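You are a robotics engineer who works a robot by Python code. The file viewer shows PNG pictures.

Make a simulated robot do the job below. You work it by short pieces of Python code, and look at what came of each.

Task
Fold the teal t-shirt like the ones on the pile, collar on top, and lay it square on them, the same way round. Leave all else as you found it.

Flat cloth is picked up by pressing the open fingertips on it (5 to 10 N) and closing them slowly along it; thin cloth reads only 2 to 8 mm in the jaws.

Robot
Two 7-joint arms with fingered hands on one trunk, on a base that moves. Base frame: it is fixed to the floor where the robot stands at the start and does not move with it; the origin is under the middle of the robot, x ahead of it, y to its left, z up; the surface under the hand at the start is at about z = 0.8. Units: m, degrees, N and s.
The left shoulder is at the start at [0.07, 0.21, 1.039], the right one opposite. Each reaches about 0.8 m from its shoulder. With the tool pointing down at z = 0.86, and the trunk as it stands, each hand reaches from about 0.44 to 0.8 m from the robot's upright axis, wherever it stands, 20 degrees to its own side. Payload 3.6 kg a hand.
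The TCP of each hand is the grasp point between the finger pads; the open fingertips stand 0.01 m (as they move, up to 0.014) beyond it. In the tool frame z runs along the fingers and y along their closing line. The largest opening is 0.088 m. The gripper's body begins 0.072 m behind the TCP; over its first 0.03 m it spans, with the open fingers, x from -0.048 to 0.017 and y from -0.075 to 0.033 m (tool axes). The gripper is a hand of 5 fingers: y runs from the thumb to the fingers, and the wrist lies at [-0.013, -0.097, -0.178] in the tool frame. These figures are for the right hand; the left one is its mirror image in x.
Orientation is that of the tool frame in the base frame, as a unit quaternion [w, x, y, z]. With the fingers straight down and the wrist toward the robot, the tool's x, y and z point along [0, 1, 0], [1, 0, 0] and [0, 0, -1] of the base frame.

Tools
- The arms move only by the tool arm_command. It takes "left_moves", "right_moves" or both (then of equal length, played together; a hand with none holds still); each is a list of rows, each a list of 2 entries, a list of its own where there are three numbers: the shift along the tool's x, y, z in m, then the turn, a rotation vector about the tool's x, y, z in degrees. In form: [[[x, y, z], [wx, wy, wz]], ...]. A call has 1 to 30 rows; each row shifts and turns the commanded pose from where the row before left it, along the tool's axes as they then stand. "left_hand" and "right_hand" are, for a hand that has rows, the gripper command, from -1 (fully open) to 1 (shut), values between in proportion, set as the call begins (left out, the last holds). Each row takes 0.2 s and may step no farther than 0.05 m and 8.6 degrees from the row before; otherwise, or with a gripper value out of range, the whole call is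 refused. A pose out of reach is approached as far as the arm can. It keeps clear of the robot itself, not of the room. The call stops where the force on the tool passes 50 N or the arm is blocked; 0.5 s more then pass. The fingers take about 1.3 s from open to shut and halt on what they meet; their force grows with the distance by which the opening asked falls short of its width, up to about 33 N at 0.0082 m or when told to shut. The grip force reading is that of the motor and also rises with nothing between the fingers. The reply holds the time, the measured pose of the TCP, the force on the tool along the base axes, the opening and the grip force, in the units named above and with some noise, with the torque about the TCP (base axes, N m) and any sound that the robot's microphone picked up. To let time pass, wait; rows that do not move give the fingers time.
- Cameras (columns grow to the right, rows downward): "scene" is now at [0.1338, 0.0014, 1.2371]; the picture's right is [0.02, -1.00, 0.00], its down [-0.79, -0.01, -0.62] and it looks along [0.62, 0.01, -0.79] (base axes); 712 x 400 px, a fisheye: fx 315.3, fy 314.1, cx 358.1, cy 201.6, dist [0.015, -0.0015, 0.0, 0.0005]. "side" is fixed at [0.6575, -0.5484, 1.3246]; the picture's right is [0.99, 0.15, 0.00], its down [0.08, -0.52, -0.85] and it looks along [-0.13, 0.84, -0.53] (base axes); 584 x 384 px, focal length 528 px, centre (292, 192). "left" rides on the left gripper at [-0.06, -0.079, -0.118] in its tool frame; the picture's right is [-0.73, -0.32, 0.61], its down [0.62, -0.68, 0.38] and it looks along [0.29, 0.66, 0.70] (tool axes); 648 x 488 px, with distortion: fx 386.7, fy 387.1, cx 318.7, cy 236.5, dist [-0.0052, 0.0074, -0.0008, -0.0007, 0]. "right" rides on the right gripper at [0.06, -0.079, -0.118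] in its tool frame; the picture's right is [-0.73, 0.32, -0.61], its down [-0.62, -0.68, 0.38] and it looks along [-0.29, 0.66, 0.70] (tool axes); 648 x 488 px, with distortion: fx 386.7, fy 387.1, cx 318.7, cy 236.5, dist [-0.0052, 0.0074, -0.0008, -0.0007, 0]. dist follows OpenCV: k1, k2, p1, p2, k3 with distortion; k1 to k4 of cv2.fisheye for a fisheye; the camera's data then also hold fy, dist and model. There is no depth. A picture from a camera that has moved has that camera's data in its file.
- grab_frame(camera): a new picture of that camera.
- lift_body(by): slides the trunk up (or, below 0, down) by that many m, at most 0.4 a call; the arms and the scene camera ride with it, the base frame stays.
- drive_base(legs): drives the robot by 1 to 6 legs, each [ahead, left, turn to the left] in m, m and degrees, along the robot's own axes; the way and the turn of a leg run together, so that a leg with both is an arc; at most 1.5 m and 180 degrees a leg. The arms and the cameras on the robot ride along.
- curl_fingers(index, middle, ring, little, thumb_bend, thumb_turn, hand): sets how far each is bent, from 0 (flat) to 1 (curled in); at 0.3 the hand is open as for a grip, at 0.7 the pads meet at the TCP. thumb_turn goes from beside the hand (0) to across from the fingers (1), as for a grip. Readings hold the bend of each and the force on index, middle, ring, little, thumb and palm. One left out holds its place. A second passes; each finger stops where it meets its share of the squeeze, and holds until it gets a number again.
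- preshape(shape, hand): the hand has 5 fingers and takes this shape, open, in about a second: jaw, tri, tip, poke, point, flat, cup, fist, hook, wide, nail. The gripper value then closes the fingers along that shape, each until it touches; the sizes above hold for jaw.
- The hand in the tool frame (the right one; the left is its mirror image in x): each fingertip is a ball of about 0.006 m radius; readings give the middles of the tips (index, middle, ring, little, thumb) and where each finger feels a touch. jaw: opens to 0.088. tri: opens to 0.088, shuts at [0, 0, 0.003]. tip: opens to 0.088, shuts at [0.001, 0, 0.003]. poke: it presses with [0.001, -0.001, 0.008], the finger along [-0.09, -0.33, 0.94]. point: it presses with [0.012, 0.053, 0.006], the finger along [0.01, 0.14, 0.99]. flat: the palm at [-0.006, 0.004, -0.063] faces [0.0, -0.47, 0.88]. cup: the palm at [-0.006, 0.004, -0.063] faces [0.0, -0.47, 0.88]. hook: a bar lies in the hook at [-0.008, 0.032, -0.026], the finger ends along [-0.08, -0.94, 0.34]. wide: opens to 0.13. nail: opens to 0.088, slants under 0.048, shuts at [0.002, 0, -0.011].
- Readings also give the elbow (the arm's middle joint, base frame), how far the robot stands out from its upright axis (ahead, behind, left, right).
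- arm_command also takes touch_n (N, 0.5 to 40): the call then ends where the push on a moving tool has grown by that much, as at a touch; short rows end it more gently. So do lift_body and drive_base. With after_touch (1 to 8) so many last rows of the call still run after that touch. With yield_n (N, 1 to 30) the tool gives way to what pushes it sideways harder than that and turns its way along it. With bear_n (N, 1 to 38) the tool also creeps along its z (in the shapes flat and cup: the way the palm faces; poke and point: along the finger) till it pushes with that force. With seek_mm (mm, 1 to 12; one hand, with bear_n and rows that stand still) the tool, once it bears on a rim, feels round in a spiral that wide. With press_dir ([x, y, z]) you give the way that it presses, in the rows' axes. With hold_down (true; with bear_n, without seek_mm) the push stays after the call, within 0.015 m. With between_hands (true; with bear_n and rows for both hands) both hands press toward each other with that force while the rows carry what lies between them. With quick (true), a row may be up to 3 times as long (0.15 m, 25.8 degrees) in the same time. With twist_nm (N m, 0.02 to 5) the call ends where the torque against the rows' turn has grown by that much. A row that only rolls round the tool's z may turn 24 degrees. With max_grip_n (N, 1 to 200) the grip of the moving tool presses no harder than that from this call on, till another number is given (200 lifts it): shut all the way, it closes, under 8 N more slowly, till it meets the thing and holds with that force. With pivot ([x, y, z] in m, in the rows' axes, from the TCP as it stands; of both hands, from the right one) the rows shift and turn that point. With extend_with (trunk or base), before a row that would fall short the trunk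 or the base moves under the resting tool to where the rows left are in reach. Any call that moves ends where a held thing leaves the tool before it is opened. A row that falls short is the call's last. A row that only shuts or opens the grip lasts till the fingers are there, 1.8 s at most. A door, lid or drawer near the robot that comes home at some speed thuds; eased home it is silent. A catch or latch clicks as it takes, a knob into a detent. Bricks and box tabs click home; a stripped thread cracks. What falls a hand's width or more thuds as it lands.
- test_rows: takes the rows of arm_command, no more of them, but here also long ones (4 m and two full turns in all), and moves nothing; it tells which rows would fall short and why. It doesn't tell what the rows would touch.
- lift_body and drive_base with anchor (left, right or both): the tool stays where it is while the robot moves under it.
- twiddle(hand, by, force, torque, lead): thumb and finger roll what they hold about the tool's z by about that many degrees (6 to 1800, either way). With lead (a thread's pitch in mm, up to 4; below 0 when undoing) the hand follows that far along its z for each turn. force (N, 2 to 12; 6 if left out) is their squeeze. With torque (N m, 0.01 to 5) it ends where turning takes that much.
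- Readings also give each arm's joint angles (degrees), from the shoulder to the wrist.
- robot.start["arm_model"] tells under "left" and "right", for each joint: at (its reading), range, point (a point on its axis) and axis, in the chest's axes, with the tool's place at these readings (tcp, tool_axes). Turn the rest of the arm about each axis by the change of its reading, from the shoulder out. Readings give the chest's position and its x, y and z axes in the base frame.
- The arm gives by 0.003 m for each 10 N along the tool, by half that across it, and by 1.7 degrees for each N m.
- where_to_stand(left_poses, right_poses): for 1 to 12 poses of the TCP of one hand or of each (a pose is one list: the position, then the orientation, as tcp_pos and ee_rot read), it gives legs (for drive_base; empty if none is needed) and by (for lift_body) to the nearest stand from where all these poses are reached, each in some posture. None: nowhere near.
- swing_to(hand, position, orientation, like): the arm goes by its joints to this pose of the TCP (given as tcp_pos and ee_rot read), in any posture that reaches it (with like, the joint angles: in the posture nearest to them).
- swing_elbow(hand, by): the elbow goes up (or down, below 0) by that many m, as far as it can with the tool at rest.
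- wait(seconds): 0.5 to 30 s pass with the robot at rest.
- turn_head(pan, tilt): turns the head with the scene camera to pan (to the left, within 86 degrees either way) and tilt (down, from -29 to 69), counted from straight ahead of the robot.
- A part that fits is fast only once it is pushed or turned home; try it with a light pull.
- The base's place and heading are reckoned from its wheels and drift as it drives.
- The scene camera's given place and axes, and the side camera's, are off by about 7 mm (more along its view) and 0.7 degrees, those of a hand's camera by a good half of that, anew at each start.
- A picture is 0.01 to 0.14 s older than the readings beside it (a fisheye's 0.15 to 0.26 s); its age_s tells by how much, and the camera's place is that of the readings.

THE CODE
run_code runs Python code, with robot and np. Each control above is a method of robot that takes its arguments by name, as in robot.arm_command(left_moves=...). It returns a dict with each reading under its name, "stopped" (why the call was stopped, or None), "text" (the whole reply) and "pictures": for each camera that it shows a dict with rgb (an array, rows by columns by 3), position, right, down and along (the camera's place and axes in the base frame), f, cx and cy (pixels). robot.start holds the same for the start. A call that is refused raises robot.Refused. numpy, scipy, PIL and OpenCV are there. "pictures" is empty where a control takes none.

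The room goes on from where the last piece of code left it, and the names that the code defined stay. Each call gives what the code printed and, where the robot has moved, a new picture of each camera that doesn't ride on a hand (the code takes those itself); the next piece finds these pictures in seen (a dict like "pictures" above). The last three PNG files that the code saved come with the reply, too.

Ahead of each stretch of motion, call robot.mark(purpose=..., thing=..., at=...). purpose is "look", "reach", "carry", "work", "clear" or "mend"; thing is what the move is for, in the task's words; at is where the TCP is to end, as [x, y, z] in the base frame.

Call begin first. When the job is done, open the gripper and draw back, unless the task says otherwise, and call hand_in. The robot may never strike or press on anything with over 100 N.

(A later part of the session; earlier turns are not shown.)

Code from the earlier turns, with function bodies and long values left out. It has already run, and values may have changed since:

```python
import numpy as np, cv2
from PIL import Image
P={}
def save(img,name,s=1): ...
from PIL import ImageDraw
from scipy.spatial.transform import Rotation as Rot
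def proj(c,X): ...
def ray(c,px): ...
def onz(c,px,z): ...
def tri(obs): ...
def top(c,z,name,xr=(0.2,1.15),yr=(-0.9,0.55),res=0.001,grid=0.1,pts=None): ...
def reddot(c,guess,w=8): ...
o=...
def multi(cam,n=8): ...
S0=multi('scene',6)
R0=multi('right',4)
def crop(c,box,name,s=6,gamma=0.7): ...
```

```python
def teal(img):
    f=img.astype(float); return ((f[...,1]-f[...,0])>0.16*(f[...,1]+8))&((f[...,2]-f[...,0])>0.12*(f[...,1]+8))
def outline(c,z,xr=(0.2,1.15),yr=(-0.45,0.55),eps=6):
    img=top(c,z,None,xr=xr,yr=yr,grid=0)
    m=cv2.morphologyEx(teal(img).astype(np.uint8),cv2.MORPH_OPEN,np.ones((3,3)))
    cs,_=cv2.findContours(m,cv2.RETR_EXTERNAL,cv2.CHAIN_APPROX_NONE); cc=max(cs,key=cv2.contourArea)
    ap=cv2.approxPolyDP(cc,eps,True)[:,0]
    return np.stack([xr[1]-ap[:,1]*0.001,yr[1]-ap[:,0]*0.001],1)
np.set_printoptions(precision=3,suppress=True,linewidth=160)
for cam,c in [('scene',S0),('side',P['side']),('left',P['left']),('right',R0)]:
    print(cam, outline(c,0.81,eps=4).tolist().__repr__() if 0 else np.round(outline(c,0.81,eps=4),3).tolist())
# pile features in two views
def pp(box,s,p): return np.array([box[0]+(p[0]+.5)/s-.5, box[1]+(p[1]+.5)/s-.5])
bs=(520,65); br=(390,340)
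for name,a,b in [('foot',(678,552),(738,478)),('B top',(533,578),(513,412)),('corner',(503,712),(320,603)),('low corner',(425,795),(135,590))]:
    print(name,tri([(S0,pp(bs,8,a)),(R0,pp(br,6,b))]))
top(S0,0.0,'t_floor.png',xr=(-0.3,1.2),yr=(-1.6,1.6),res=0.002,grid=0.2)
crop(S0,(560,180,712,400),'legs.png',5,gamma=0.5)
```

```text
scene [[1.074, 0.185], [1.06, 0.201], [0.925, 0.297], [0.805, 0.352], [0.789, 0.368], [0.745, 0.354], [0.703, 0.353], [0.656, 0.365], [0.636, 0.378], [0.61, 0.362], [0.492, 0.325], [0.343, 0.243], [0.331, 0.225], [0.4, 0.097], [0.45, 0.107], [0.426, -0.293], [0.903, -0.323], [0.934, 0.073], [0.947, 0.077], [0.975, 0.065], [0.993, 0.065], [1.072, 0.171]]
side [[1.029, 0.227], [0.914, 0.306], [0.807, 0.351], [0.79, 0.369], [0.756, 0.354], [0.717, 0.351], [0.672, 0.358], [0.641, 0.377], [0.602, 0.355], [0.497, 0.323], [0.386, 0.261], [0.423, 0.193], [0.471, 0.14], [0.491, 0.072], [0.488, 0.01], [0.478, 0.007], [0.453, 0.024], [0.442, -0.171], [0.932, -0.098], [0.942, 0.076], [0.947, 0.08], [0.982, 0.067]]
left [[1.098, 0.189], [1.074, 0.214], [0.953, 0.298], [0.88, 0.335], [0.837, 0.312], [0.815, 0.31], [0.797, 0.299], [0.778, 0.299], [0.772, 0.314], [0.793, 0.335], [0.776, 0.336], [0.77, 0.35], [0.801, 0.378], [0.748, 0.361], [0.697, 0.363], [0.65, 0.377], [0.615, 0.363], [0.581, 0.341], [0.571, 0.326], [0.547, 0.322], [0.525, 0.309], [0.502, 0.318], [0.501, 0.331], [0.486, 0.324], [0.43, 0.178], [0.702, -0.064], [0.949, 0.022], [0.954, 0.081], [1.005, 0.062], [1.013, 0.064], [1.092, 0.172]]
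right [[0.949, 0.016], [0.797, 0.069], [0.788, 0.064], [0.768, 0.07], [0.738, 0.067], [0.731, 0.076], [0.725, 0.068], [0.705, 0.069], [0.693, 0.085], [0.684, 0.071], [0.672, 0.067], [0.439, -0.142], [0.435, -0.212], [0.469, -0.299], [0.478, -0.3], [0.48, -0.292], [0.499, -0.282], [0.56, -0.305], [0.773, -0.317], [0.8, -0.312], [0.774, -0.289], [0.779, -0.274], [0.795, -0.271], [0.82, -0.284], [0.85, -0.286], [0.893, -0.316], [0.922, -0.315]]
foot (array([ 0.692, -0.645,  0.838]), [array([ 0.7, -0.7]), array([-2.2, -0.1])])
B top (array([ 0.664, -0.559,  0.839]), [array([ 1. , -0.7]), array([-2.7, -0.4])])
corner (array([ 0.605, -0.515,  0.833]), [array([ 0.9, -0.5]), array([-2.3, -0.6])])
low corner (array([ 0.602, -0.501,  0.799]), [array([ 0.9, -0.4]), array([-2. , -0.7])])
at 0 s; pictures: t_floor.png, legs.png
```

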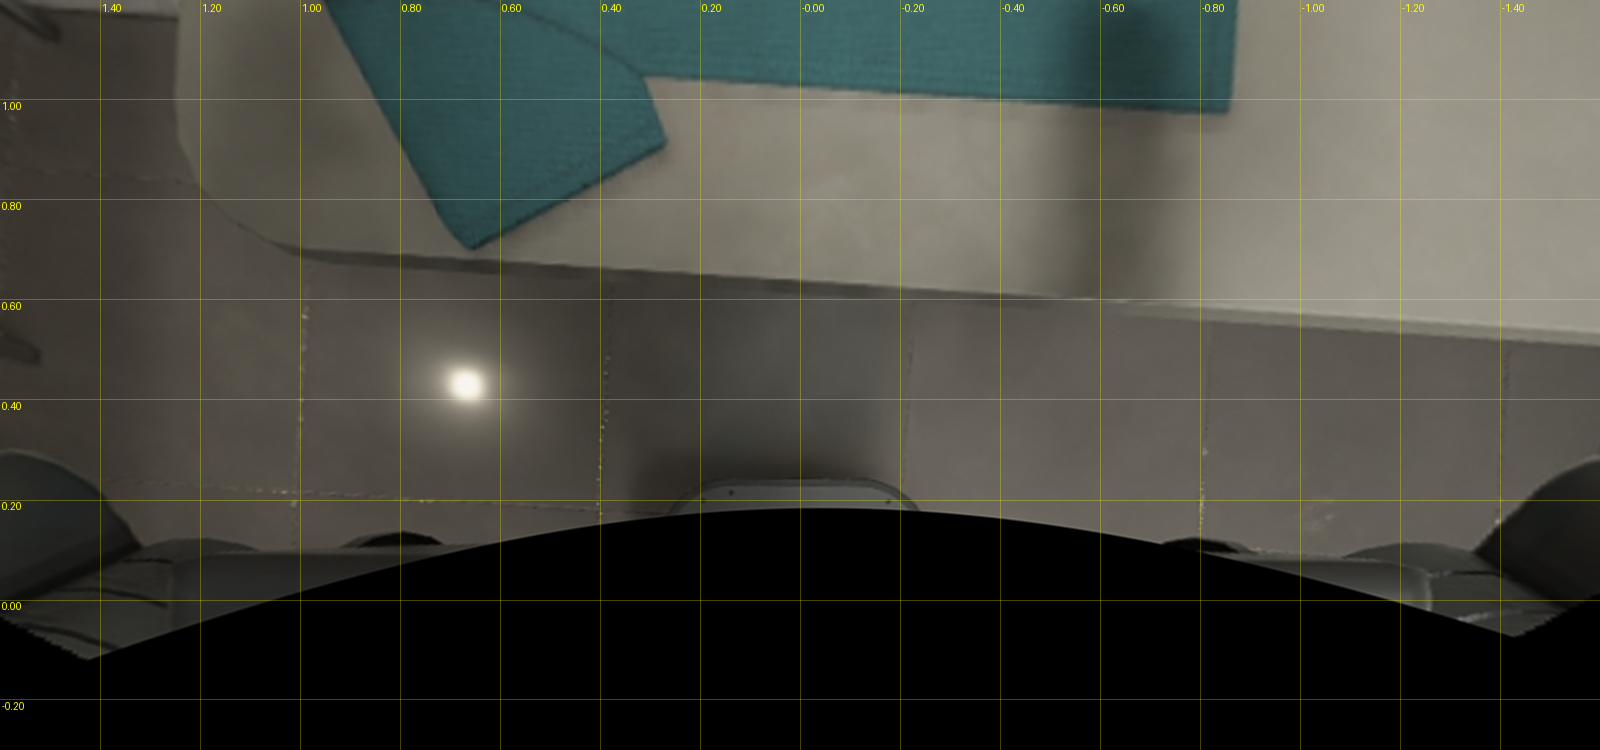

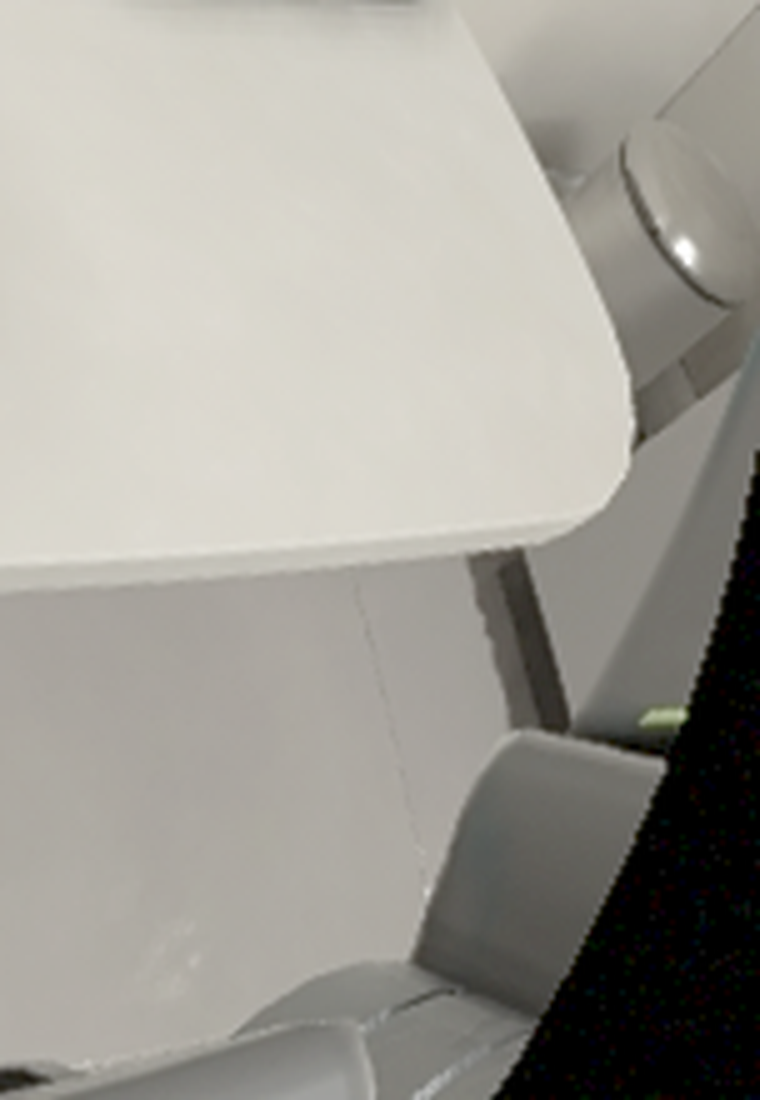

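```python
from scipy.optimize import least_squares
from scipy.interpolate import PchipInterpolator
from scipy.spatial.transform import Slerp
ST=dict(robot.start)
def upd(r):
    for k,v in r.items():
        if k not in('pictures',): ST[k]=v
    return r
def q2R(q): return Rot.from_quat([q[1],q[2],q[3],q[0]])
def R2q(R): q=R.as_quat(); return [q[3],q[0],q[1],q[2]]
RD=Rot.from_matrix(np.array([[0,1,0],[1,0,0],[0,0,-1.]]).T)
def ori(yaw=0,tilt=0,roll=0):  # tilt>0: fingers point ahead
    return Rot.from_euler('z',yaw,degrees=True)*Rot.from_euler('y',-tilt,degrees=True)*Rot.from_euler('x',roll,degrees=True)*RD
def pose(h): return np.array(ST[h+'_tcp_pos'],float),q2R(ST[h+'_ee_rot'])
def torows(p0,R0_,ps,Rs):
    rows=[]; p,R=p0,R0_
    for pn,Rn in zip(ps,Rs):
        rows.append([R.inv().apply(pn-p).tolist(),(R.inv()*Rn).as_rotvec(degrees=True).tolist()]); p,R=pn,Rn
    return rows
def plan(way,step=0.035,astep=6.5,n=None,start=None,ease=True):
    # way: {hand:[(pos,Rot),...]}, smooth path through the waypoints, same timing for both hands
    W={h:[(start[h] if start else pose(h))]+[(np.array(p,float),R) for p,R in w] for h,w in way.items()}
    m=len(next(iter(W.values())))
    seg=np.array([max(max(np.linalg.norm(w[i+1][0]-w[i][0])/step,np.degrees((w[i][1].inv()*w[i+1][1]).magnitude())/astep,1e-3) for w in W.values()) for i in range(m-1)])
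    s=np.r_[0,np.cumsum(seg)]
    if n is None: n=max(2,int(np.ceil(s[-1]*1.12))+1)
    v=np.ones(n)
    if ease and n>=4: v[0]=v[-1]=0.5
    if ease and n>=8: v[0]=v[-1]=0.35; v[1]=v[-2]=0.75
    t=np.minimum(np.cumsum(v)/v.sum()*s[-1],s[-1]); out={}
    for h,w in W.items():
        Pp=np.array([a for a,b in w]); ps=PchipInterpolator(s,Pp)(t) if m>2 else Pp[0]+np.outer(t/s[-1],Pp[1]-Pp[0])
        Rs=Slerp(s,Rot.concatenate([b for a,b in w]))(t)
        out[h+'_moves']=torows(w[0][0],w[0][1],ps,[Rs[i] for i in range(n)])
    return out
def show(r):
    print('stopped:',r['stopped'],'t',r.get('clock'))
    for h in('left','right'):
        print(h,np.array(ST[h+'_tcp_pos']).round(4).tolist(),'F',ST[h+'_force'],'open',ST[h+'_opening'],'grip',ST[h+'_gripper_force'],'ff',ST[h+'_finger forces'],'J',ST[h+'_joint angles'])
    print('base',ST['robot x, y, heading'],'chest',ST['chest position'])
def go(way,step=0.035,astep=6.5,n=None,quiet=False,**kw):
    r=upd(robot.arm_command(**plan(way,step,astep,n),**kw))
    if not quiet: show(r)
    return r
def gv(op): return float(np.clip(1-2*op/0.088,-1,1))
AM=robot.start['arm_model']
def fk(h,q):
    m=AM[h]; R=np.eye(3); t=np.zeros(3); pts=[]
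    for i in range(7):
        a=np.array(m['axis'][i]); a/=np.linalg.norm(a); p=np.array(m['point'][i]); pts.append(R@p+t)
        Ri=Rot.from_rotvec(a*np.radians(q[i]-m['at'][i])).as_matrix()
        t=t+R@(p-Ri@p); R=R@Ri
    return R@np.array(m['tcp'])+t, R@np.array(m['tool_axes']).T, pts
def ik(h,p,R,base=(0,0,0),cz=1.039,q0=None,margin=2):
    Rb=Rot.from_euler('z',base[2],degrees=True); pc=Rb.inv().apply(np.array(p)-[base[0],base[1],cz])-[0.004,0,0]; Rc=(Rb.inv()*R).as_matrix()
    rg=np.array(AM[h]['range']); lo=rg[:,0]+margin; hi=rg[:,1]-margin
    q0=np.clip(np.array(AM[h]['at'] if q0 is None else q0,float),lo+.1,hi-.1)
    def f(q):
        a,b,_=fk(h,q); return np.r_[(a-pc)*1000,Rot.from_matrix(b.T@Rc).as_rotvec(degrees=True)*3,(q-q0)*0.003]
    s=least_squares(f,q0,bounds=(lo,hi),max_nfev=60); e=f(s.x)
    return s.x.round(0),round(np.linalg.norm(e[:3]),1),round(np.linalg.norm(e[3:6])/3,1)
# shirt frame
C0=np.array([0.718,0.376]); H0=np.array([0.676,-0.311]); eu=(H0-C0)/np.linalg.norm(H0-C0); ev=np.array([-eu[1],eu[0]]); YAW=np.degrees(np.arctan2(ev[1],ev[0]))
def sh(u,v,z): return np.r_[C0+u*eu+v*ev,z]
print(YAW,ev)
for cz in(1.039,1.12):
  for nm,v,z,t in[('grasp',-0.138,0.818,0),('top',0.07,1.09,35),('lay',-0.265,0.83,20),('grasp2',0.012,0.818,0),('top2',-0.25,1.075,30),('top2',-0.25,1.075,45),('mid2',-0.11,0.95,10),('lay2',0.015,0.825,0)]:
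    print(cz,nm,t,*[ik(h,sh(u,v,z),ori(YAW,t),cz=cz) for h,u in(('left',0.065),('right',0.663))])
```

```text
-3.4984445650221745 [ 0.998 -0.061]
1.039 grasp 0 (array([  94.,   65., -103.,  100.,   66.,  -50.,   41.]), np.float64(0.0), np.float64(0.0)) (array([ 100.,   64., -110.,  113.,   56.,  -57.,   64.]), np.float64(0.0), np.float64(0.0))
1.039 top 35 (array([104.,  37., -89.,  52.,  74., -34.,  19.]), np.float64(0.0), np.float64(0.0)) (array([ 112.,   43., -100.,   71.,   55.,  -41.,   51.]), np.float64(0.0), np.float64(0.0))
1.039 lay 20 (array([  98.,   96., -115.,  136.,   25.,  -41.,   67.]), np.float64(0.0), np.float64(0.0)) (array([ 126.,   86., -145.,  142.,   23.,  -54.,   82.]), np.float64(25.6), np.float64(6.1))
1.039 grasp2 0 (array([ 86.,  34., -91.,  46.,  83., -49.,  11.]), np.float64(0.0), np.float64(0.0)) (array([  93.,   41., -105.,   68.,   74.,  -48.,   40.]), np.float64(0.0), np.float64(0.0))
1.039 top2 30 (array([119.,  91., -87., 132.,  68., -62.,  44.]), np.float64(0.0), np.float64(0.0)) (array([ 168.,   80., -132.,  142.,   66.,  -73.,   67.]), np.float64(4.6), np.float64(1.7))
1.039 top2 45 (array([118.,  99., -93., 140.,  48., -48.,  55.]), np.float64(0.0), np.float64(0.0)) (array([ 168.,   86., -134.,  142.,   57.,  -66.,   64.]), np.float64(26.4), np.float64(9.3))
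1.039 mid2 10 (array([104.,  65., -96.,  99.,  70., -56.,  37.]), np.float64(0.0), np.float64(0.0)) (array([ 112.,   65., -104.,  112.,   62.,  -64.,   59.]), np.float64(0.0), np.float64(0.0))
1.039 lay2 0 (array([ 86.,  34., -90.,  45.,  84., -50.,  10.]), np.float64(0.0), np.float64(0.0)) (array([  93.,   41., -104.,   67.,   75.,  -49.,   39.]), np.float64(0.0), np.float64(0.0))
1.12 grasp 0 (array([ 75.,  63., -93.,  95.,  56., -45.,  44.]), np.float64(0.0), np.float64(0.0)) (array([  82.,   62., -103.,  108.,   44.,  -53.,   69.]), np.float64(0.0), np.float64(0.0))
1.12 top 35 (array([ 98.,  41., -94.,  59.,  63., -26.,  33.]), np.float64(0.0), np.float64(0.0)) (array([ 103.,   46., -100.,   77.,   41.,  -38.,   63.]), np.float64(0.0), np.float64(0.0))
1.12 lay 20 (array([  83.,   89., -118.,  129.,   -3.,  -38.,   91.]), np.float64(0.0), np.float64(0.0)) (array([  82.,   80., -124.,  141.,   -8.,  -64.,  102.]), np.float64(0.0), np.float64(0.0))
1.12 grasp2 0 (array([ 77.,  30., -90.,  38.,  84., -41.,   6.]), np.float64(0.0), np.float64(0.0)) (array([  85.,   38., -107.,   62.,   71.,  -40.,   43.]), np.float64(0.0), np.float64(0.0))
1.12 top2 30 (array([112.,  97., -96., 138.,  53., -52.,  51.]), np.float64(0.0), np.float64(0.0)) (array([ 165.,   84., -145.,  142.,   58.,  -66.,   66.]), np.float64(22.9), np.float64(8.1))
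1.12 top2 45 (array([ 137.,  107., -127.,  142.,   31.,  -42.,   56.]), np.float64(3.0), np.float64(0.9)) (array([ 162.,  100., -145.,  142.,   46.,  -54.,   54.]), np.float64(43.8), np.float64(14.0))
1.12 mid2 10 (array([  96.,   66., -101.,  100.,   61.,  -47.,   45.]), np.float64(0.0), np.float64(0.0)) (array([ 100.,   65., -104.,  113.,   50.,  -58.,   66.]), np.float64(0.0), np.float64(0.0))
1.12 lay2 0 (array([ 78.,  29., -89.,  37.,  85., -42.,   6.]), np.float64(0.0), np.float64(0.0)) (array([  86.,   38., -107.,   62.,   71.,  -40.,   42.]), np.float64(0.0), np.float64(0.0))
at 0 s; pictures: none, as the robot has not moved
```

```python
GL=sh(0.066,-0.138,0.87); GR=sh(0.660,-0.138,0.87); print(GL,GR)
robot.mark(purpose='reach',thing='teal t-shirt',at=[float(x) for x in sh(0.066,-0.138,0.82)])
r=upd(robot.drive_base(legs=[[0.0,0.055,-3.7]])); show(r)
r=go({'left':[(GL,ori(YAW))],'right':[(GR,ori(YAW))]},left_hand=gv(0.066),right_hand=gv(0.066))
L1=robot.grab_frame(camera='left')['pictures']['left']; R1=robot.grab_frame(camera='right')['pictures']['right']
print(ST['left_fingertips'],ST['right_fingertips'])
save(np.hstack([L1['rgb'],R1['rgb']]),'hands.png',1.2)
```

```text
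[0.576 0.319 0.87 ] [ 0.54  -0.274  0.87 ]
stopped: None t 1.4
left [0.5396, 0.2449, 1.0071] F [-0.4, 0.2, -0.5] open 0.0876 grip 0.1 ff [0.1, 0.0, 0.0, 0.1, 0.0, 0.0] J [113.9, 57.6, -91.5, 111.7, 78.7, -81.0, 55.2]
right [0.4948, -0.1748, 1.0262] F [0.7, 0.1, 0.3] open 0.0876 grip 0.1 ff [0.0, 0.0, 0.0, 0.0, 0.0, 0.1] J [121.9, 55.0, -97.0, 113.7, 82.7, -81.0, 59.5]
base [0.0022, 0.0548, -3.7] chest [0.0043, 0.0556, 1.0389]
stopped: None t 4.2
left [0.5748, 0.3166, 0.8702] F [-0.4, 0.0, -0.6] open 0.0679 grip 0.0 ff [0.0, 0.1, 0.0, 0.0, 0.0, 0.1] J [105.1, 65.9, -106.4, 108.0, 67.5, -59.1, 49.8]
right [0.5391, -0.2753, 0.8704] F [0.4, 0.5, 0.7] open 0.0667 grip 0.0 ff [0.0, 0.0, 0.0, 0.1, 0.0, 0.0] J [110.3, 64.7, -113.3, 107.7, 68.4, -56.4, 51.1]
base [0.0022, 0.0547, -3.7] chest [0.0058, 0.0547, 1.0379]
[[-0.0052, 0.039, 0.0038], [0.0097, 0.0395, 0.0028], [0.0229, 0.0403, -0.0004], [0.036, 0.0402, -0.0119], [-0.0002, -0.0391, 0.0037]] [[0.0048, 0.0396, 0.0028], [-0.0095, 0.0387, 0.0027], [-0.0232, 0.0399, 0.0], [-0.0365, 0.0401, -0.0123], [0.0001, -0.0404, 0.0027]]
at 4 s; pictures: scene, side, hands.png
```

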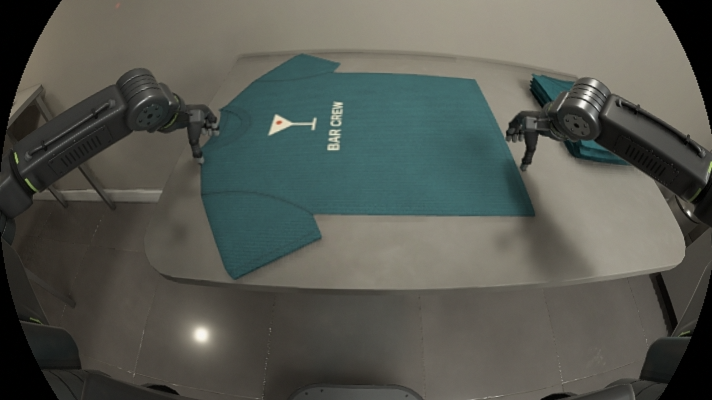

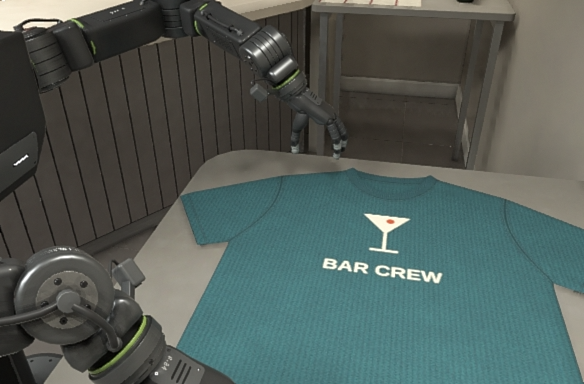

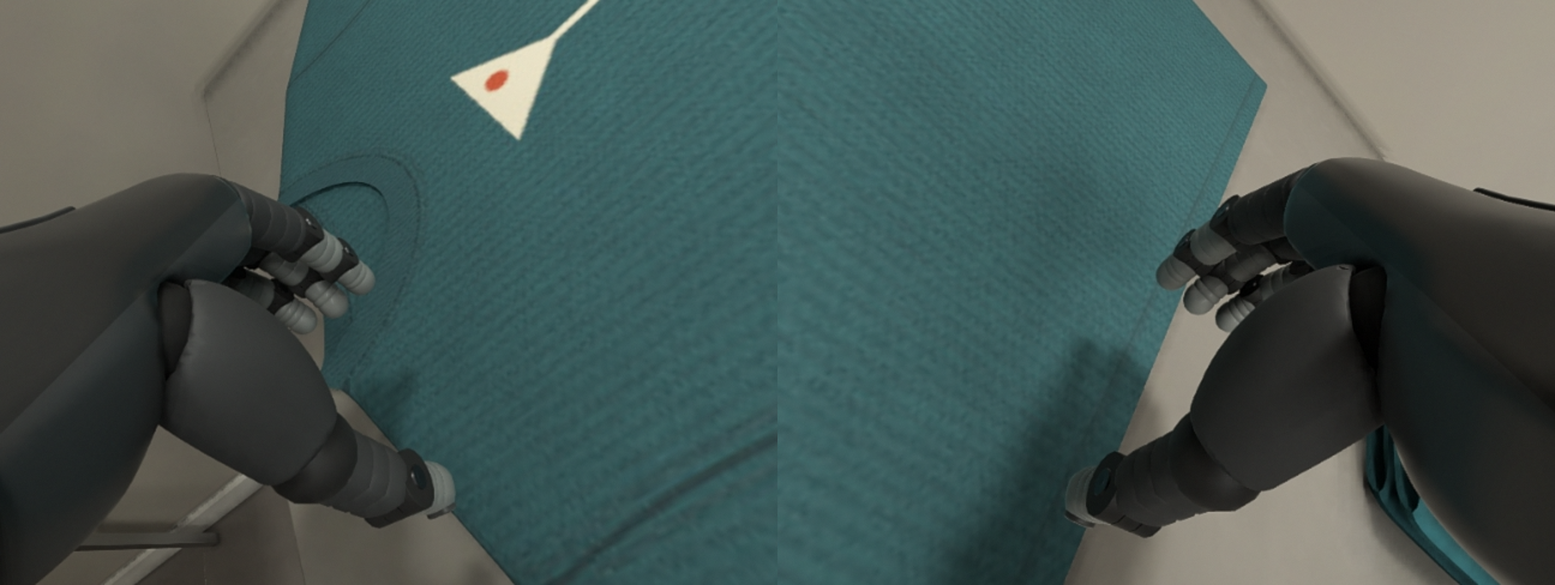

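```python
L1=multi('left',3); R1=multi('right',3); S1=multi('scene',3)
crop(L1,(210,100,390,360),'collar.png',4)
o=[(L1,reddot(L1,(414,67),16)),(P['left'],reddot(P['left'],(383,197),12))]
print(tri(o)); print(tri(o+[(P['side'],reddot(P['side'],(390,221)))]))
def tips(h):
    p,R=pose(h); return [p+R.apply(t) for t in ST[h+'_fingertips']]
a=top(L1,0.808,'a.png',xr=(0.45,0.85),yr=(0.15,0.42),res=0.0005,grid=0.05,pts=tips('left'))
b=top(R1,0.808,'b.png',xr=(0.45,0.85),yr=(-0.37,-0.10),res=0.0005,grid=0.05,pts=tips('right'))
Image.fromarray(np.hstack([np.array(Image.open('a.png')),np.array(Image.open('b.png'))])).save('ab.png')
print(onz(R1,((1265-778)/1.2,86/1.2),0.808))
top(S1,0.808,'t_scene.png')
```

```text
(array([0.72 , 0.205, 0.809]), [array([-0.4, -0.3]), array([0.3, 0.2])])
(array([0.715, 0.205, 0.811]), [array([ 2.5, -0.6]), array([1.6, 1.9]), array([ 1.7, -1.4])])
[ 0.929 -0.327  0.808]
at 4 s; pictures: b.png, ab.png, t_scene.png
```

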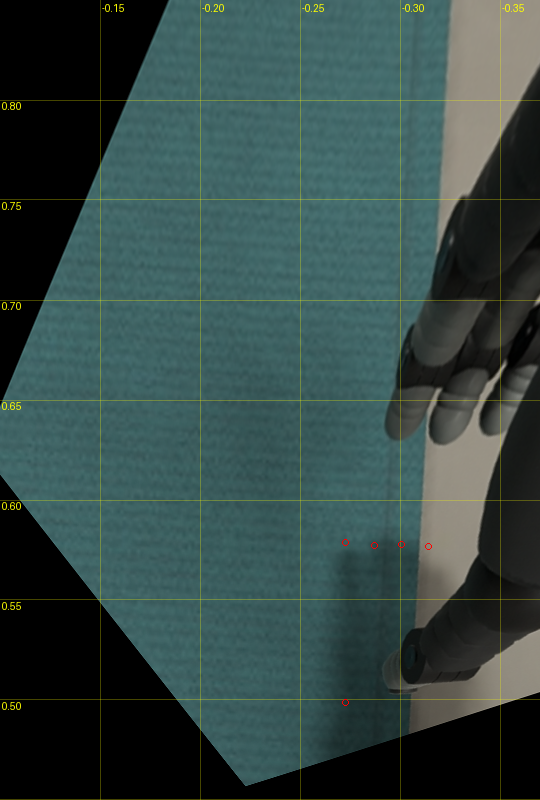

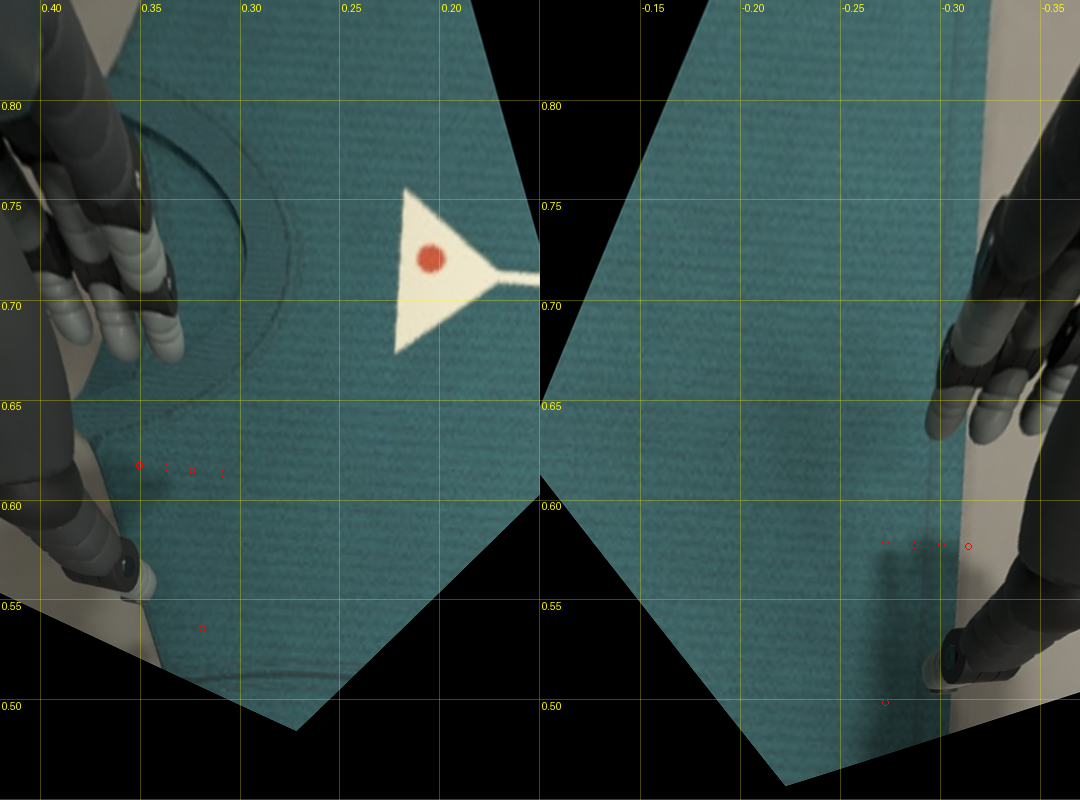

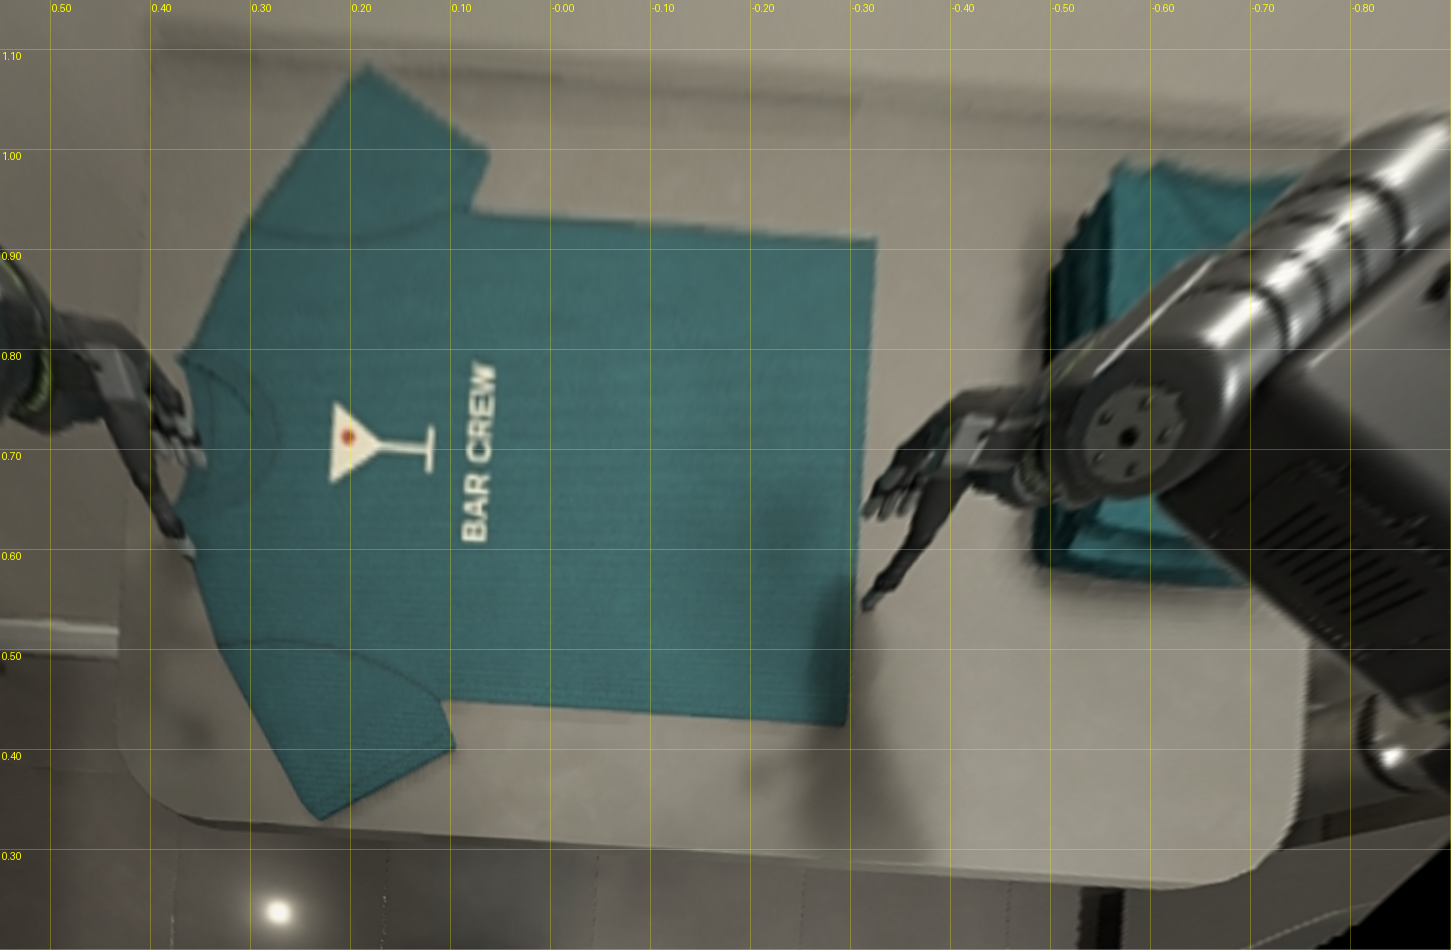

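View /workdir/runs/start0/collar.png

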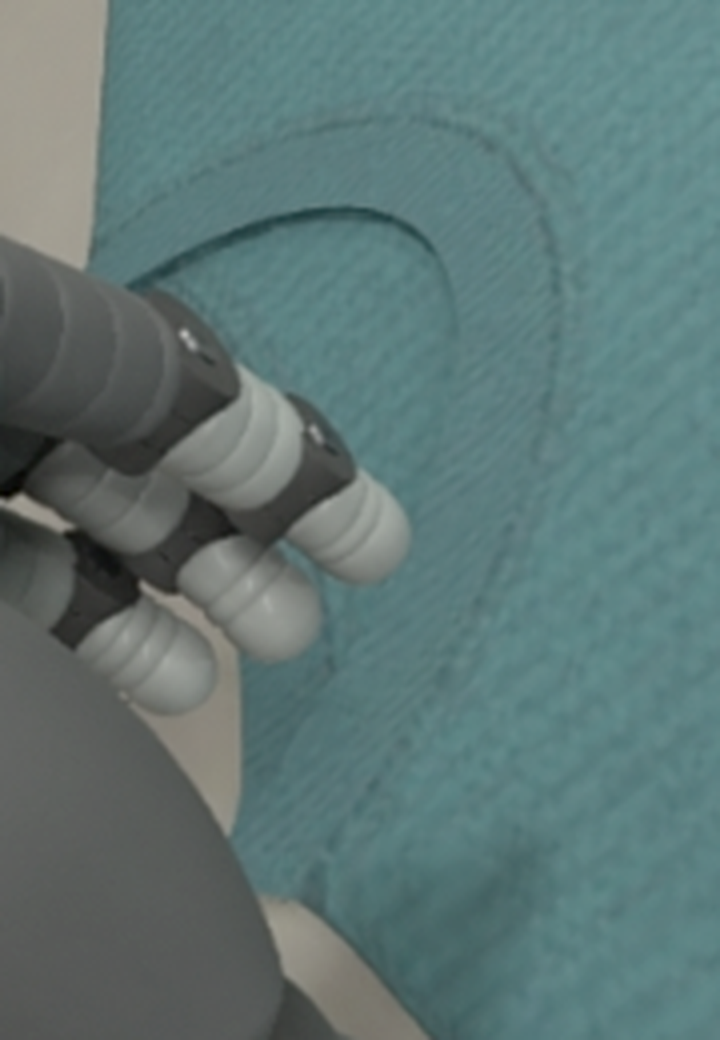

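```python
C0=np.array([0.722,0.378]); H0=np.array([0.680,-0.313]); eu=(H0-C0)/np.linalg.norm(H0-C0); ev=np.array([-eu[1],eu[0]])
UL,UR=0.067,0.665
robot.mark(purpose='reach',thing='teal t-shirt',at=[float(x) for x in sh(UL,-0.138,0.818)])
r=go({'left':[(sh(UL,-0.138,0.825),ori(YAW))],'right':[(sh(UR,-0.138,0.825),ori(YAW))]},step=0.02)
Z=[[0,0,0],[0,0,0]]
r=upd(robot.arm_command(left_moves=[Z]*5,right_moves=[Z]*5,bear_n=7)); show(r); print(r['text'][:600])
```

```text
stopped: None t 5.5
left [0.5795, 0.3211, 0.8272] F [-0.4, 0.0, -0.3] open 0.0679 grip 0.1 ff [0.1, 0.0, 0.0, 0.0, 0.0, 0.1] J [99.4, 65.4, -107.7, 106.5, 62.0, -53.7, 52.3]
right [0.5446, -0.2766, 0.8241] F [0.0, -0.5, 0.1] open 0.0667 grip 0.1 ff [0.0, 0.1, 0.0, 0.0, 0.0, 0.0] J [104.2, 63.7, -114.4, 106.1, 62.6, -51.4, 54.5]
base [0.0022, 0.0547, -3.7] chest [0.006, 0.0547, 1.0379]
stopped: None t 6.9
left [0.5793, 0.3216, 0.8153] F [-0.5, 0.0, -0.4] open 0.0679 grip 0.0 ff [0.0, 0.0, 0.1, 0.1, 0.1, 0.1] J [97.7, 65.2, -108.0, 106.2, 60.2, -52.4, 53.4]
right [0.5433, -0.2768, 0.8121] F [0.0, -0.8, 1.5] open 0.0667 grip 0.1 ff [0.0, 0.0, 0.0, 0.0, 0.1, 0.0] J [102.5, 63.5, -114.6, 105.9, 60.7, -50.1, 55.7]
base [0.0022, 0.0547, -3.7] chest [0.0058, 0.0548, 1.0379]
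clock: 6.9
left_tcp_pos: [0.5793, 0.3216, 0.8153]
left_ee_rot: [0.002, 0.729, 0.684, 0.001]
left_force: [-0.5, 0.0, -0.4]
left_mean force: [0.12, -0.16, 0.09]
left_wrist_torque: [0.03, -0.02, -0.01]
left_opening: 0.0679
left_gripper_force: 0.0
left_shape: jaw
left_bend: [0.4, 0.4, 0.4, 0.4, 0.39, 0.99]
left_finger forces: [0.0, 0.0, 0.1, 0.1, 0.1, 0.1]
left_fingertips: [[-0.0052, 0.039, 0.0038], [0.0097, 0.0395, 0.0028], [0.0229, 0.0403, -0.0004], [0.036, 0.0402, -0.0119], [-0.0002, -0.0391, 0.0037]]
left_joint angles: [97.7, 65.2, -108.0, 106.2, 60.2, -52.4, 53.4]
left_elbow: [0.2546, 0.5183,
at 7 s; pictures: scene, side
```

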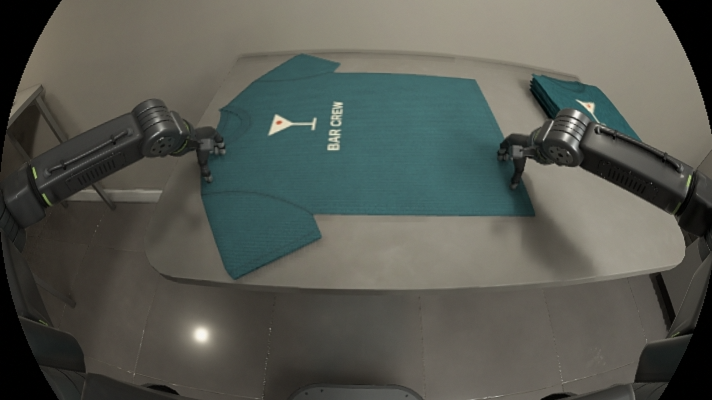

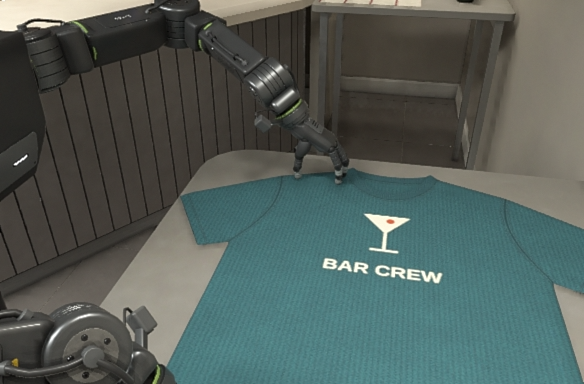

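```python
r=upd(robot.arm_command(left_moves=[Z]*7,right_moves=[Z]*7,bear_n=7)); show(r); print(r['left_mean force'],r['right_mean force']); print(r['text'][-500:])
def hands(name='hands.png',s=1.2):
    global LC,RC
    LC=robot.grab_frame(camera='left')['pictures']['left']; RC=robot.grab_frame(camera='right')['pictures']['right']
    im=np.hstack([LC['rgb'],RC['rgb']]).astype(float)/255
    save((np.clip(im**0.8*1.05,0,1)*255).astype(np.uint8),name,s)
hands()
```

```text
stopped: None t 9.0
left [0.5803, 0.3209, 0.81] F [-0.5, 0.2, 6.0] open 0.064 grip 0.1 ff [0.0, 0.0, 0.0, 0.1, 0.0, 0.1] J [96.9, 65.0, -107.9, 105.9, 59.2, -51.8, 54.1]
right [0.5438, -0.2764, 0.811] F [-0.3, -1.5, 6.7] open 0.0658 grip 0.0 ff [0.0, 0.0, 0.1, 0.0, 0.1, 0.0] J [102.1, 63.4, -114.5, 105.7, 60.1, -49.8, 56.0]
base [0.0022, 0.0547, -3.7] chest [0.0037, 0.0553, 1.0397]
[0.64, 0.25, 5.45] [-0.08, -0.42, 5.71]
les: [102.1, 63.4, -114.5, 105.7, 60.1, -49.8, 56.0]
right_elbow: [0.2048, -0.4302, 1.0614]
left joints allow a turn about the tool's z of: [100.0, -90.0]
right joints allow a turn about the tool's z of: [90.0, -100.0]
trunk travel left (down, up): [-0.575, 0.365]
robot x, y, heading: [0.0022, 0.0547, -3.7]
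stands out: [0.623, 0.267, 0.547, 0.545]
chest position: [0.0037, 0.0553, 1.0397]
chest axes: [[0.998, -0.0631, -0.0011], [0.0631, 0.998, 0.0], [0.0011, 0.0, 1.0]]
head pan, tilt: [0.9, 51.6]
at 9 s; pictures: scene, side, hands.png
```

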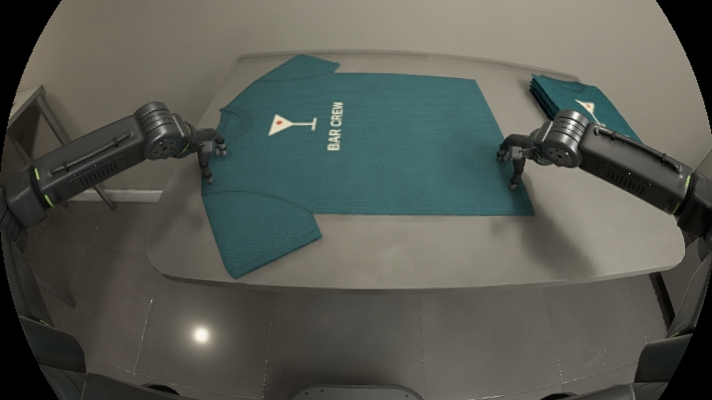

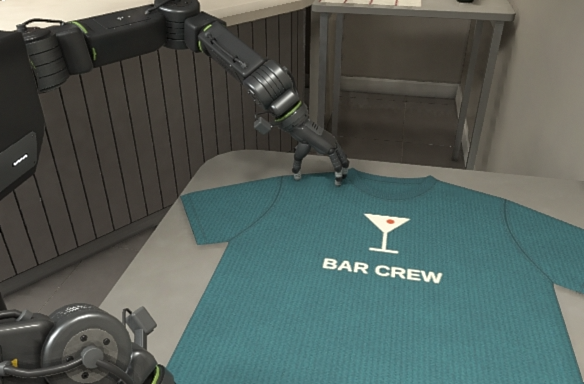

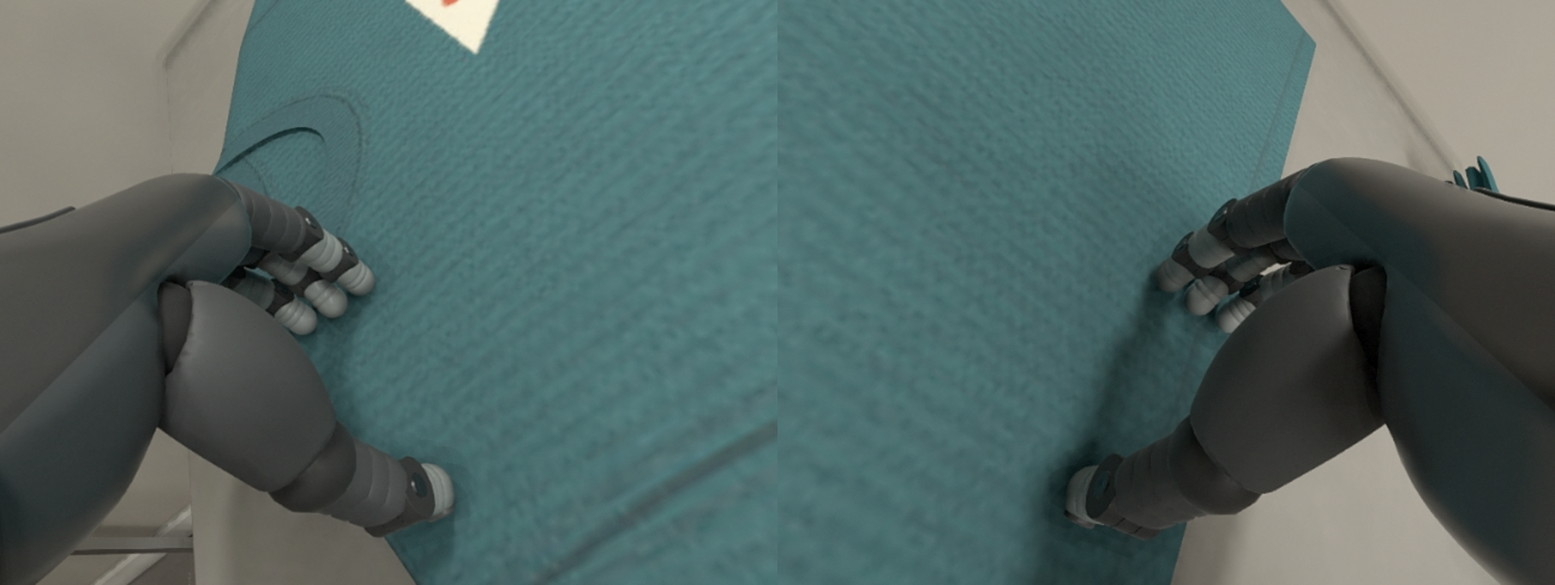

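```python
robot.mark(purpose='work',thing='teal t-shirt',at=[float(x) for x in sh(UL,-0.138,0.811)])
def pinch(ops=(0.05,0.035,0.02,0.0),bear=7):
    for op in ops:
        r=upd(robot.arm_command(left_moves=[Z]*2,right_moves=[Z]*2,left_hand=gv(op),right_hand=gv(op),bear_n=bear))
        print(op,r['clock'],r['stopped'],[(ST[h+'_tcp_pos'][2],ST[h+'_force'][2],ST[h+'_opening'],ST[h+'_gripper_force']) for h in('left','right')])
    return r
r=pinch(); show(r); hands()
```

```text
0.05 10.0 None [(0.8093, 5.5, 0.0312, 16.9), (0.8086, 5.5, 0.0293, 10.8)]
0.035 11.9 None [(0.8089, 4.2, 0.0283, 10.2), (0.8109, 3.2, 0.027, 7.1)]
0.02 13.1 None [(0.8115, 8.4, 0.0163, 0.8), (0.8108, 7.2, 0.0158, 2.7)]
0.0 14.6 None [(0.8115, 7.5, 0.0068, 33.3), (0.812, 6.4, 0.0064, 32.7)]
stopped: None t 14.6
left [0.5801, 0.3209, 0.8115] F [0.0, -0.2, 7.5] open 0.0068 grip 33.3 ff [0.0, 0.0, 0.0, 0.0, 0.0, 0.1] J [96.8, 65.0, -107.8, 105.8, 59.5, -51.8, 53.8]
right [0.5444, -0.275, 0.812] F [-0.9, 0.5, 6.4] open 0.0064 grip 32.7 ff [0.1, 0.1, 0.0, 0.0, 0.0, 0.1] J [102.0, 63.3, -114.4, 105.5, 60.5, -49.8, 55.8]
base [0.0022, 0.0547, -3.7] chest [0.0034, 0.0563, 1.0392]
at 15 s; pictures: scene, side, hands.png
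```

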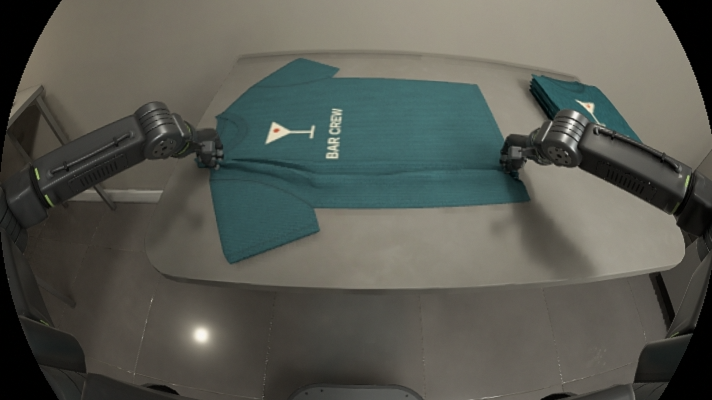

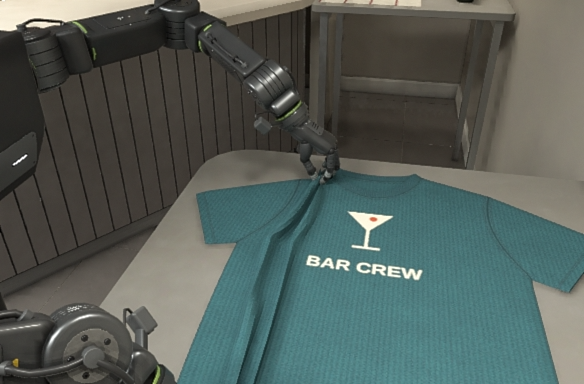

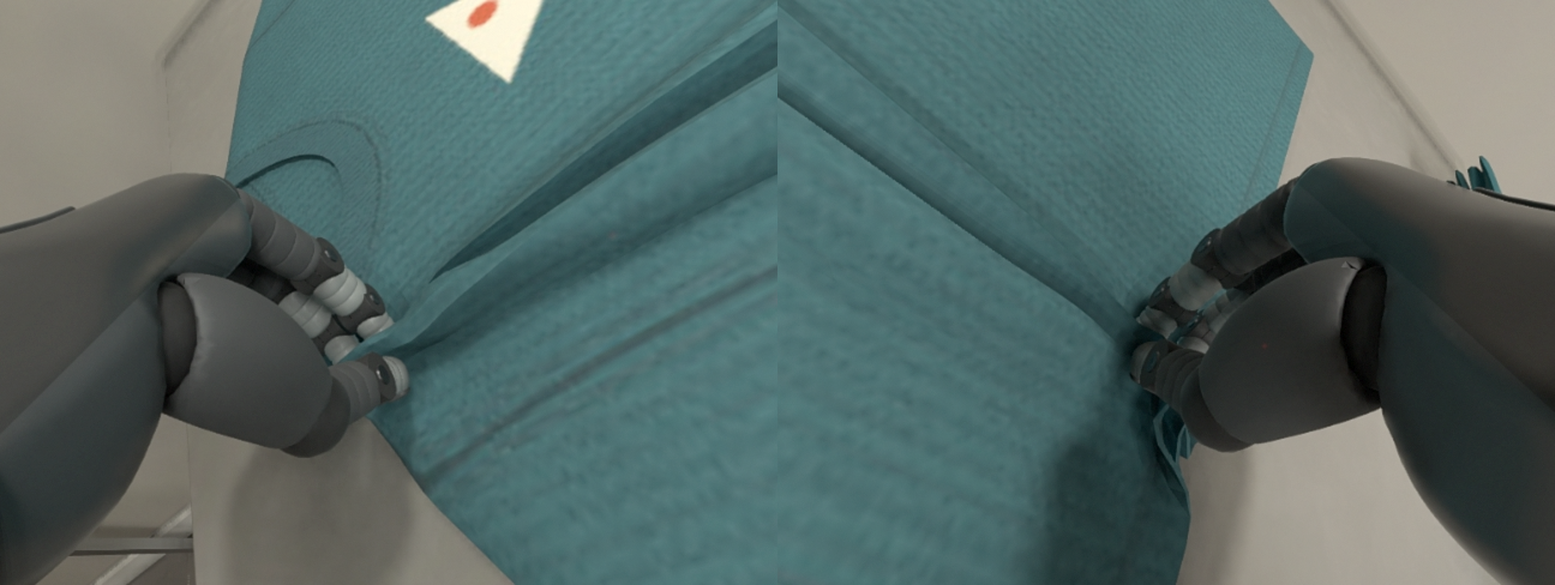

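```python
RC=multi('right',4); crop(RC,(260,220,400,440),'c1.png',5,gamma=0.55)
SD=multi('side',3); crop(SD,(180,130,440,384),'c2.png',4)
top(multi('scene',3),0.804,'t_scene.png')
```

```text
at 15 s; pictures: c1.png, c2.png, t_scene.png
```

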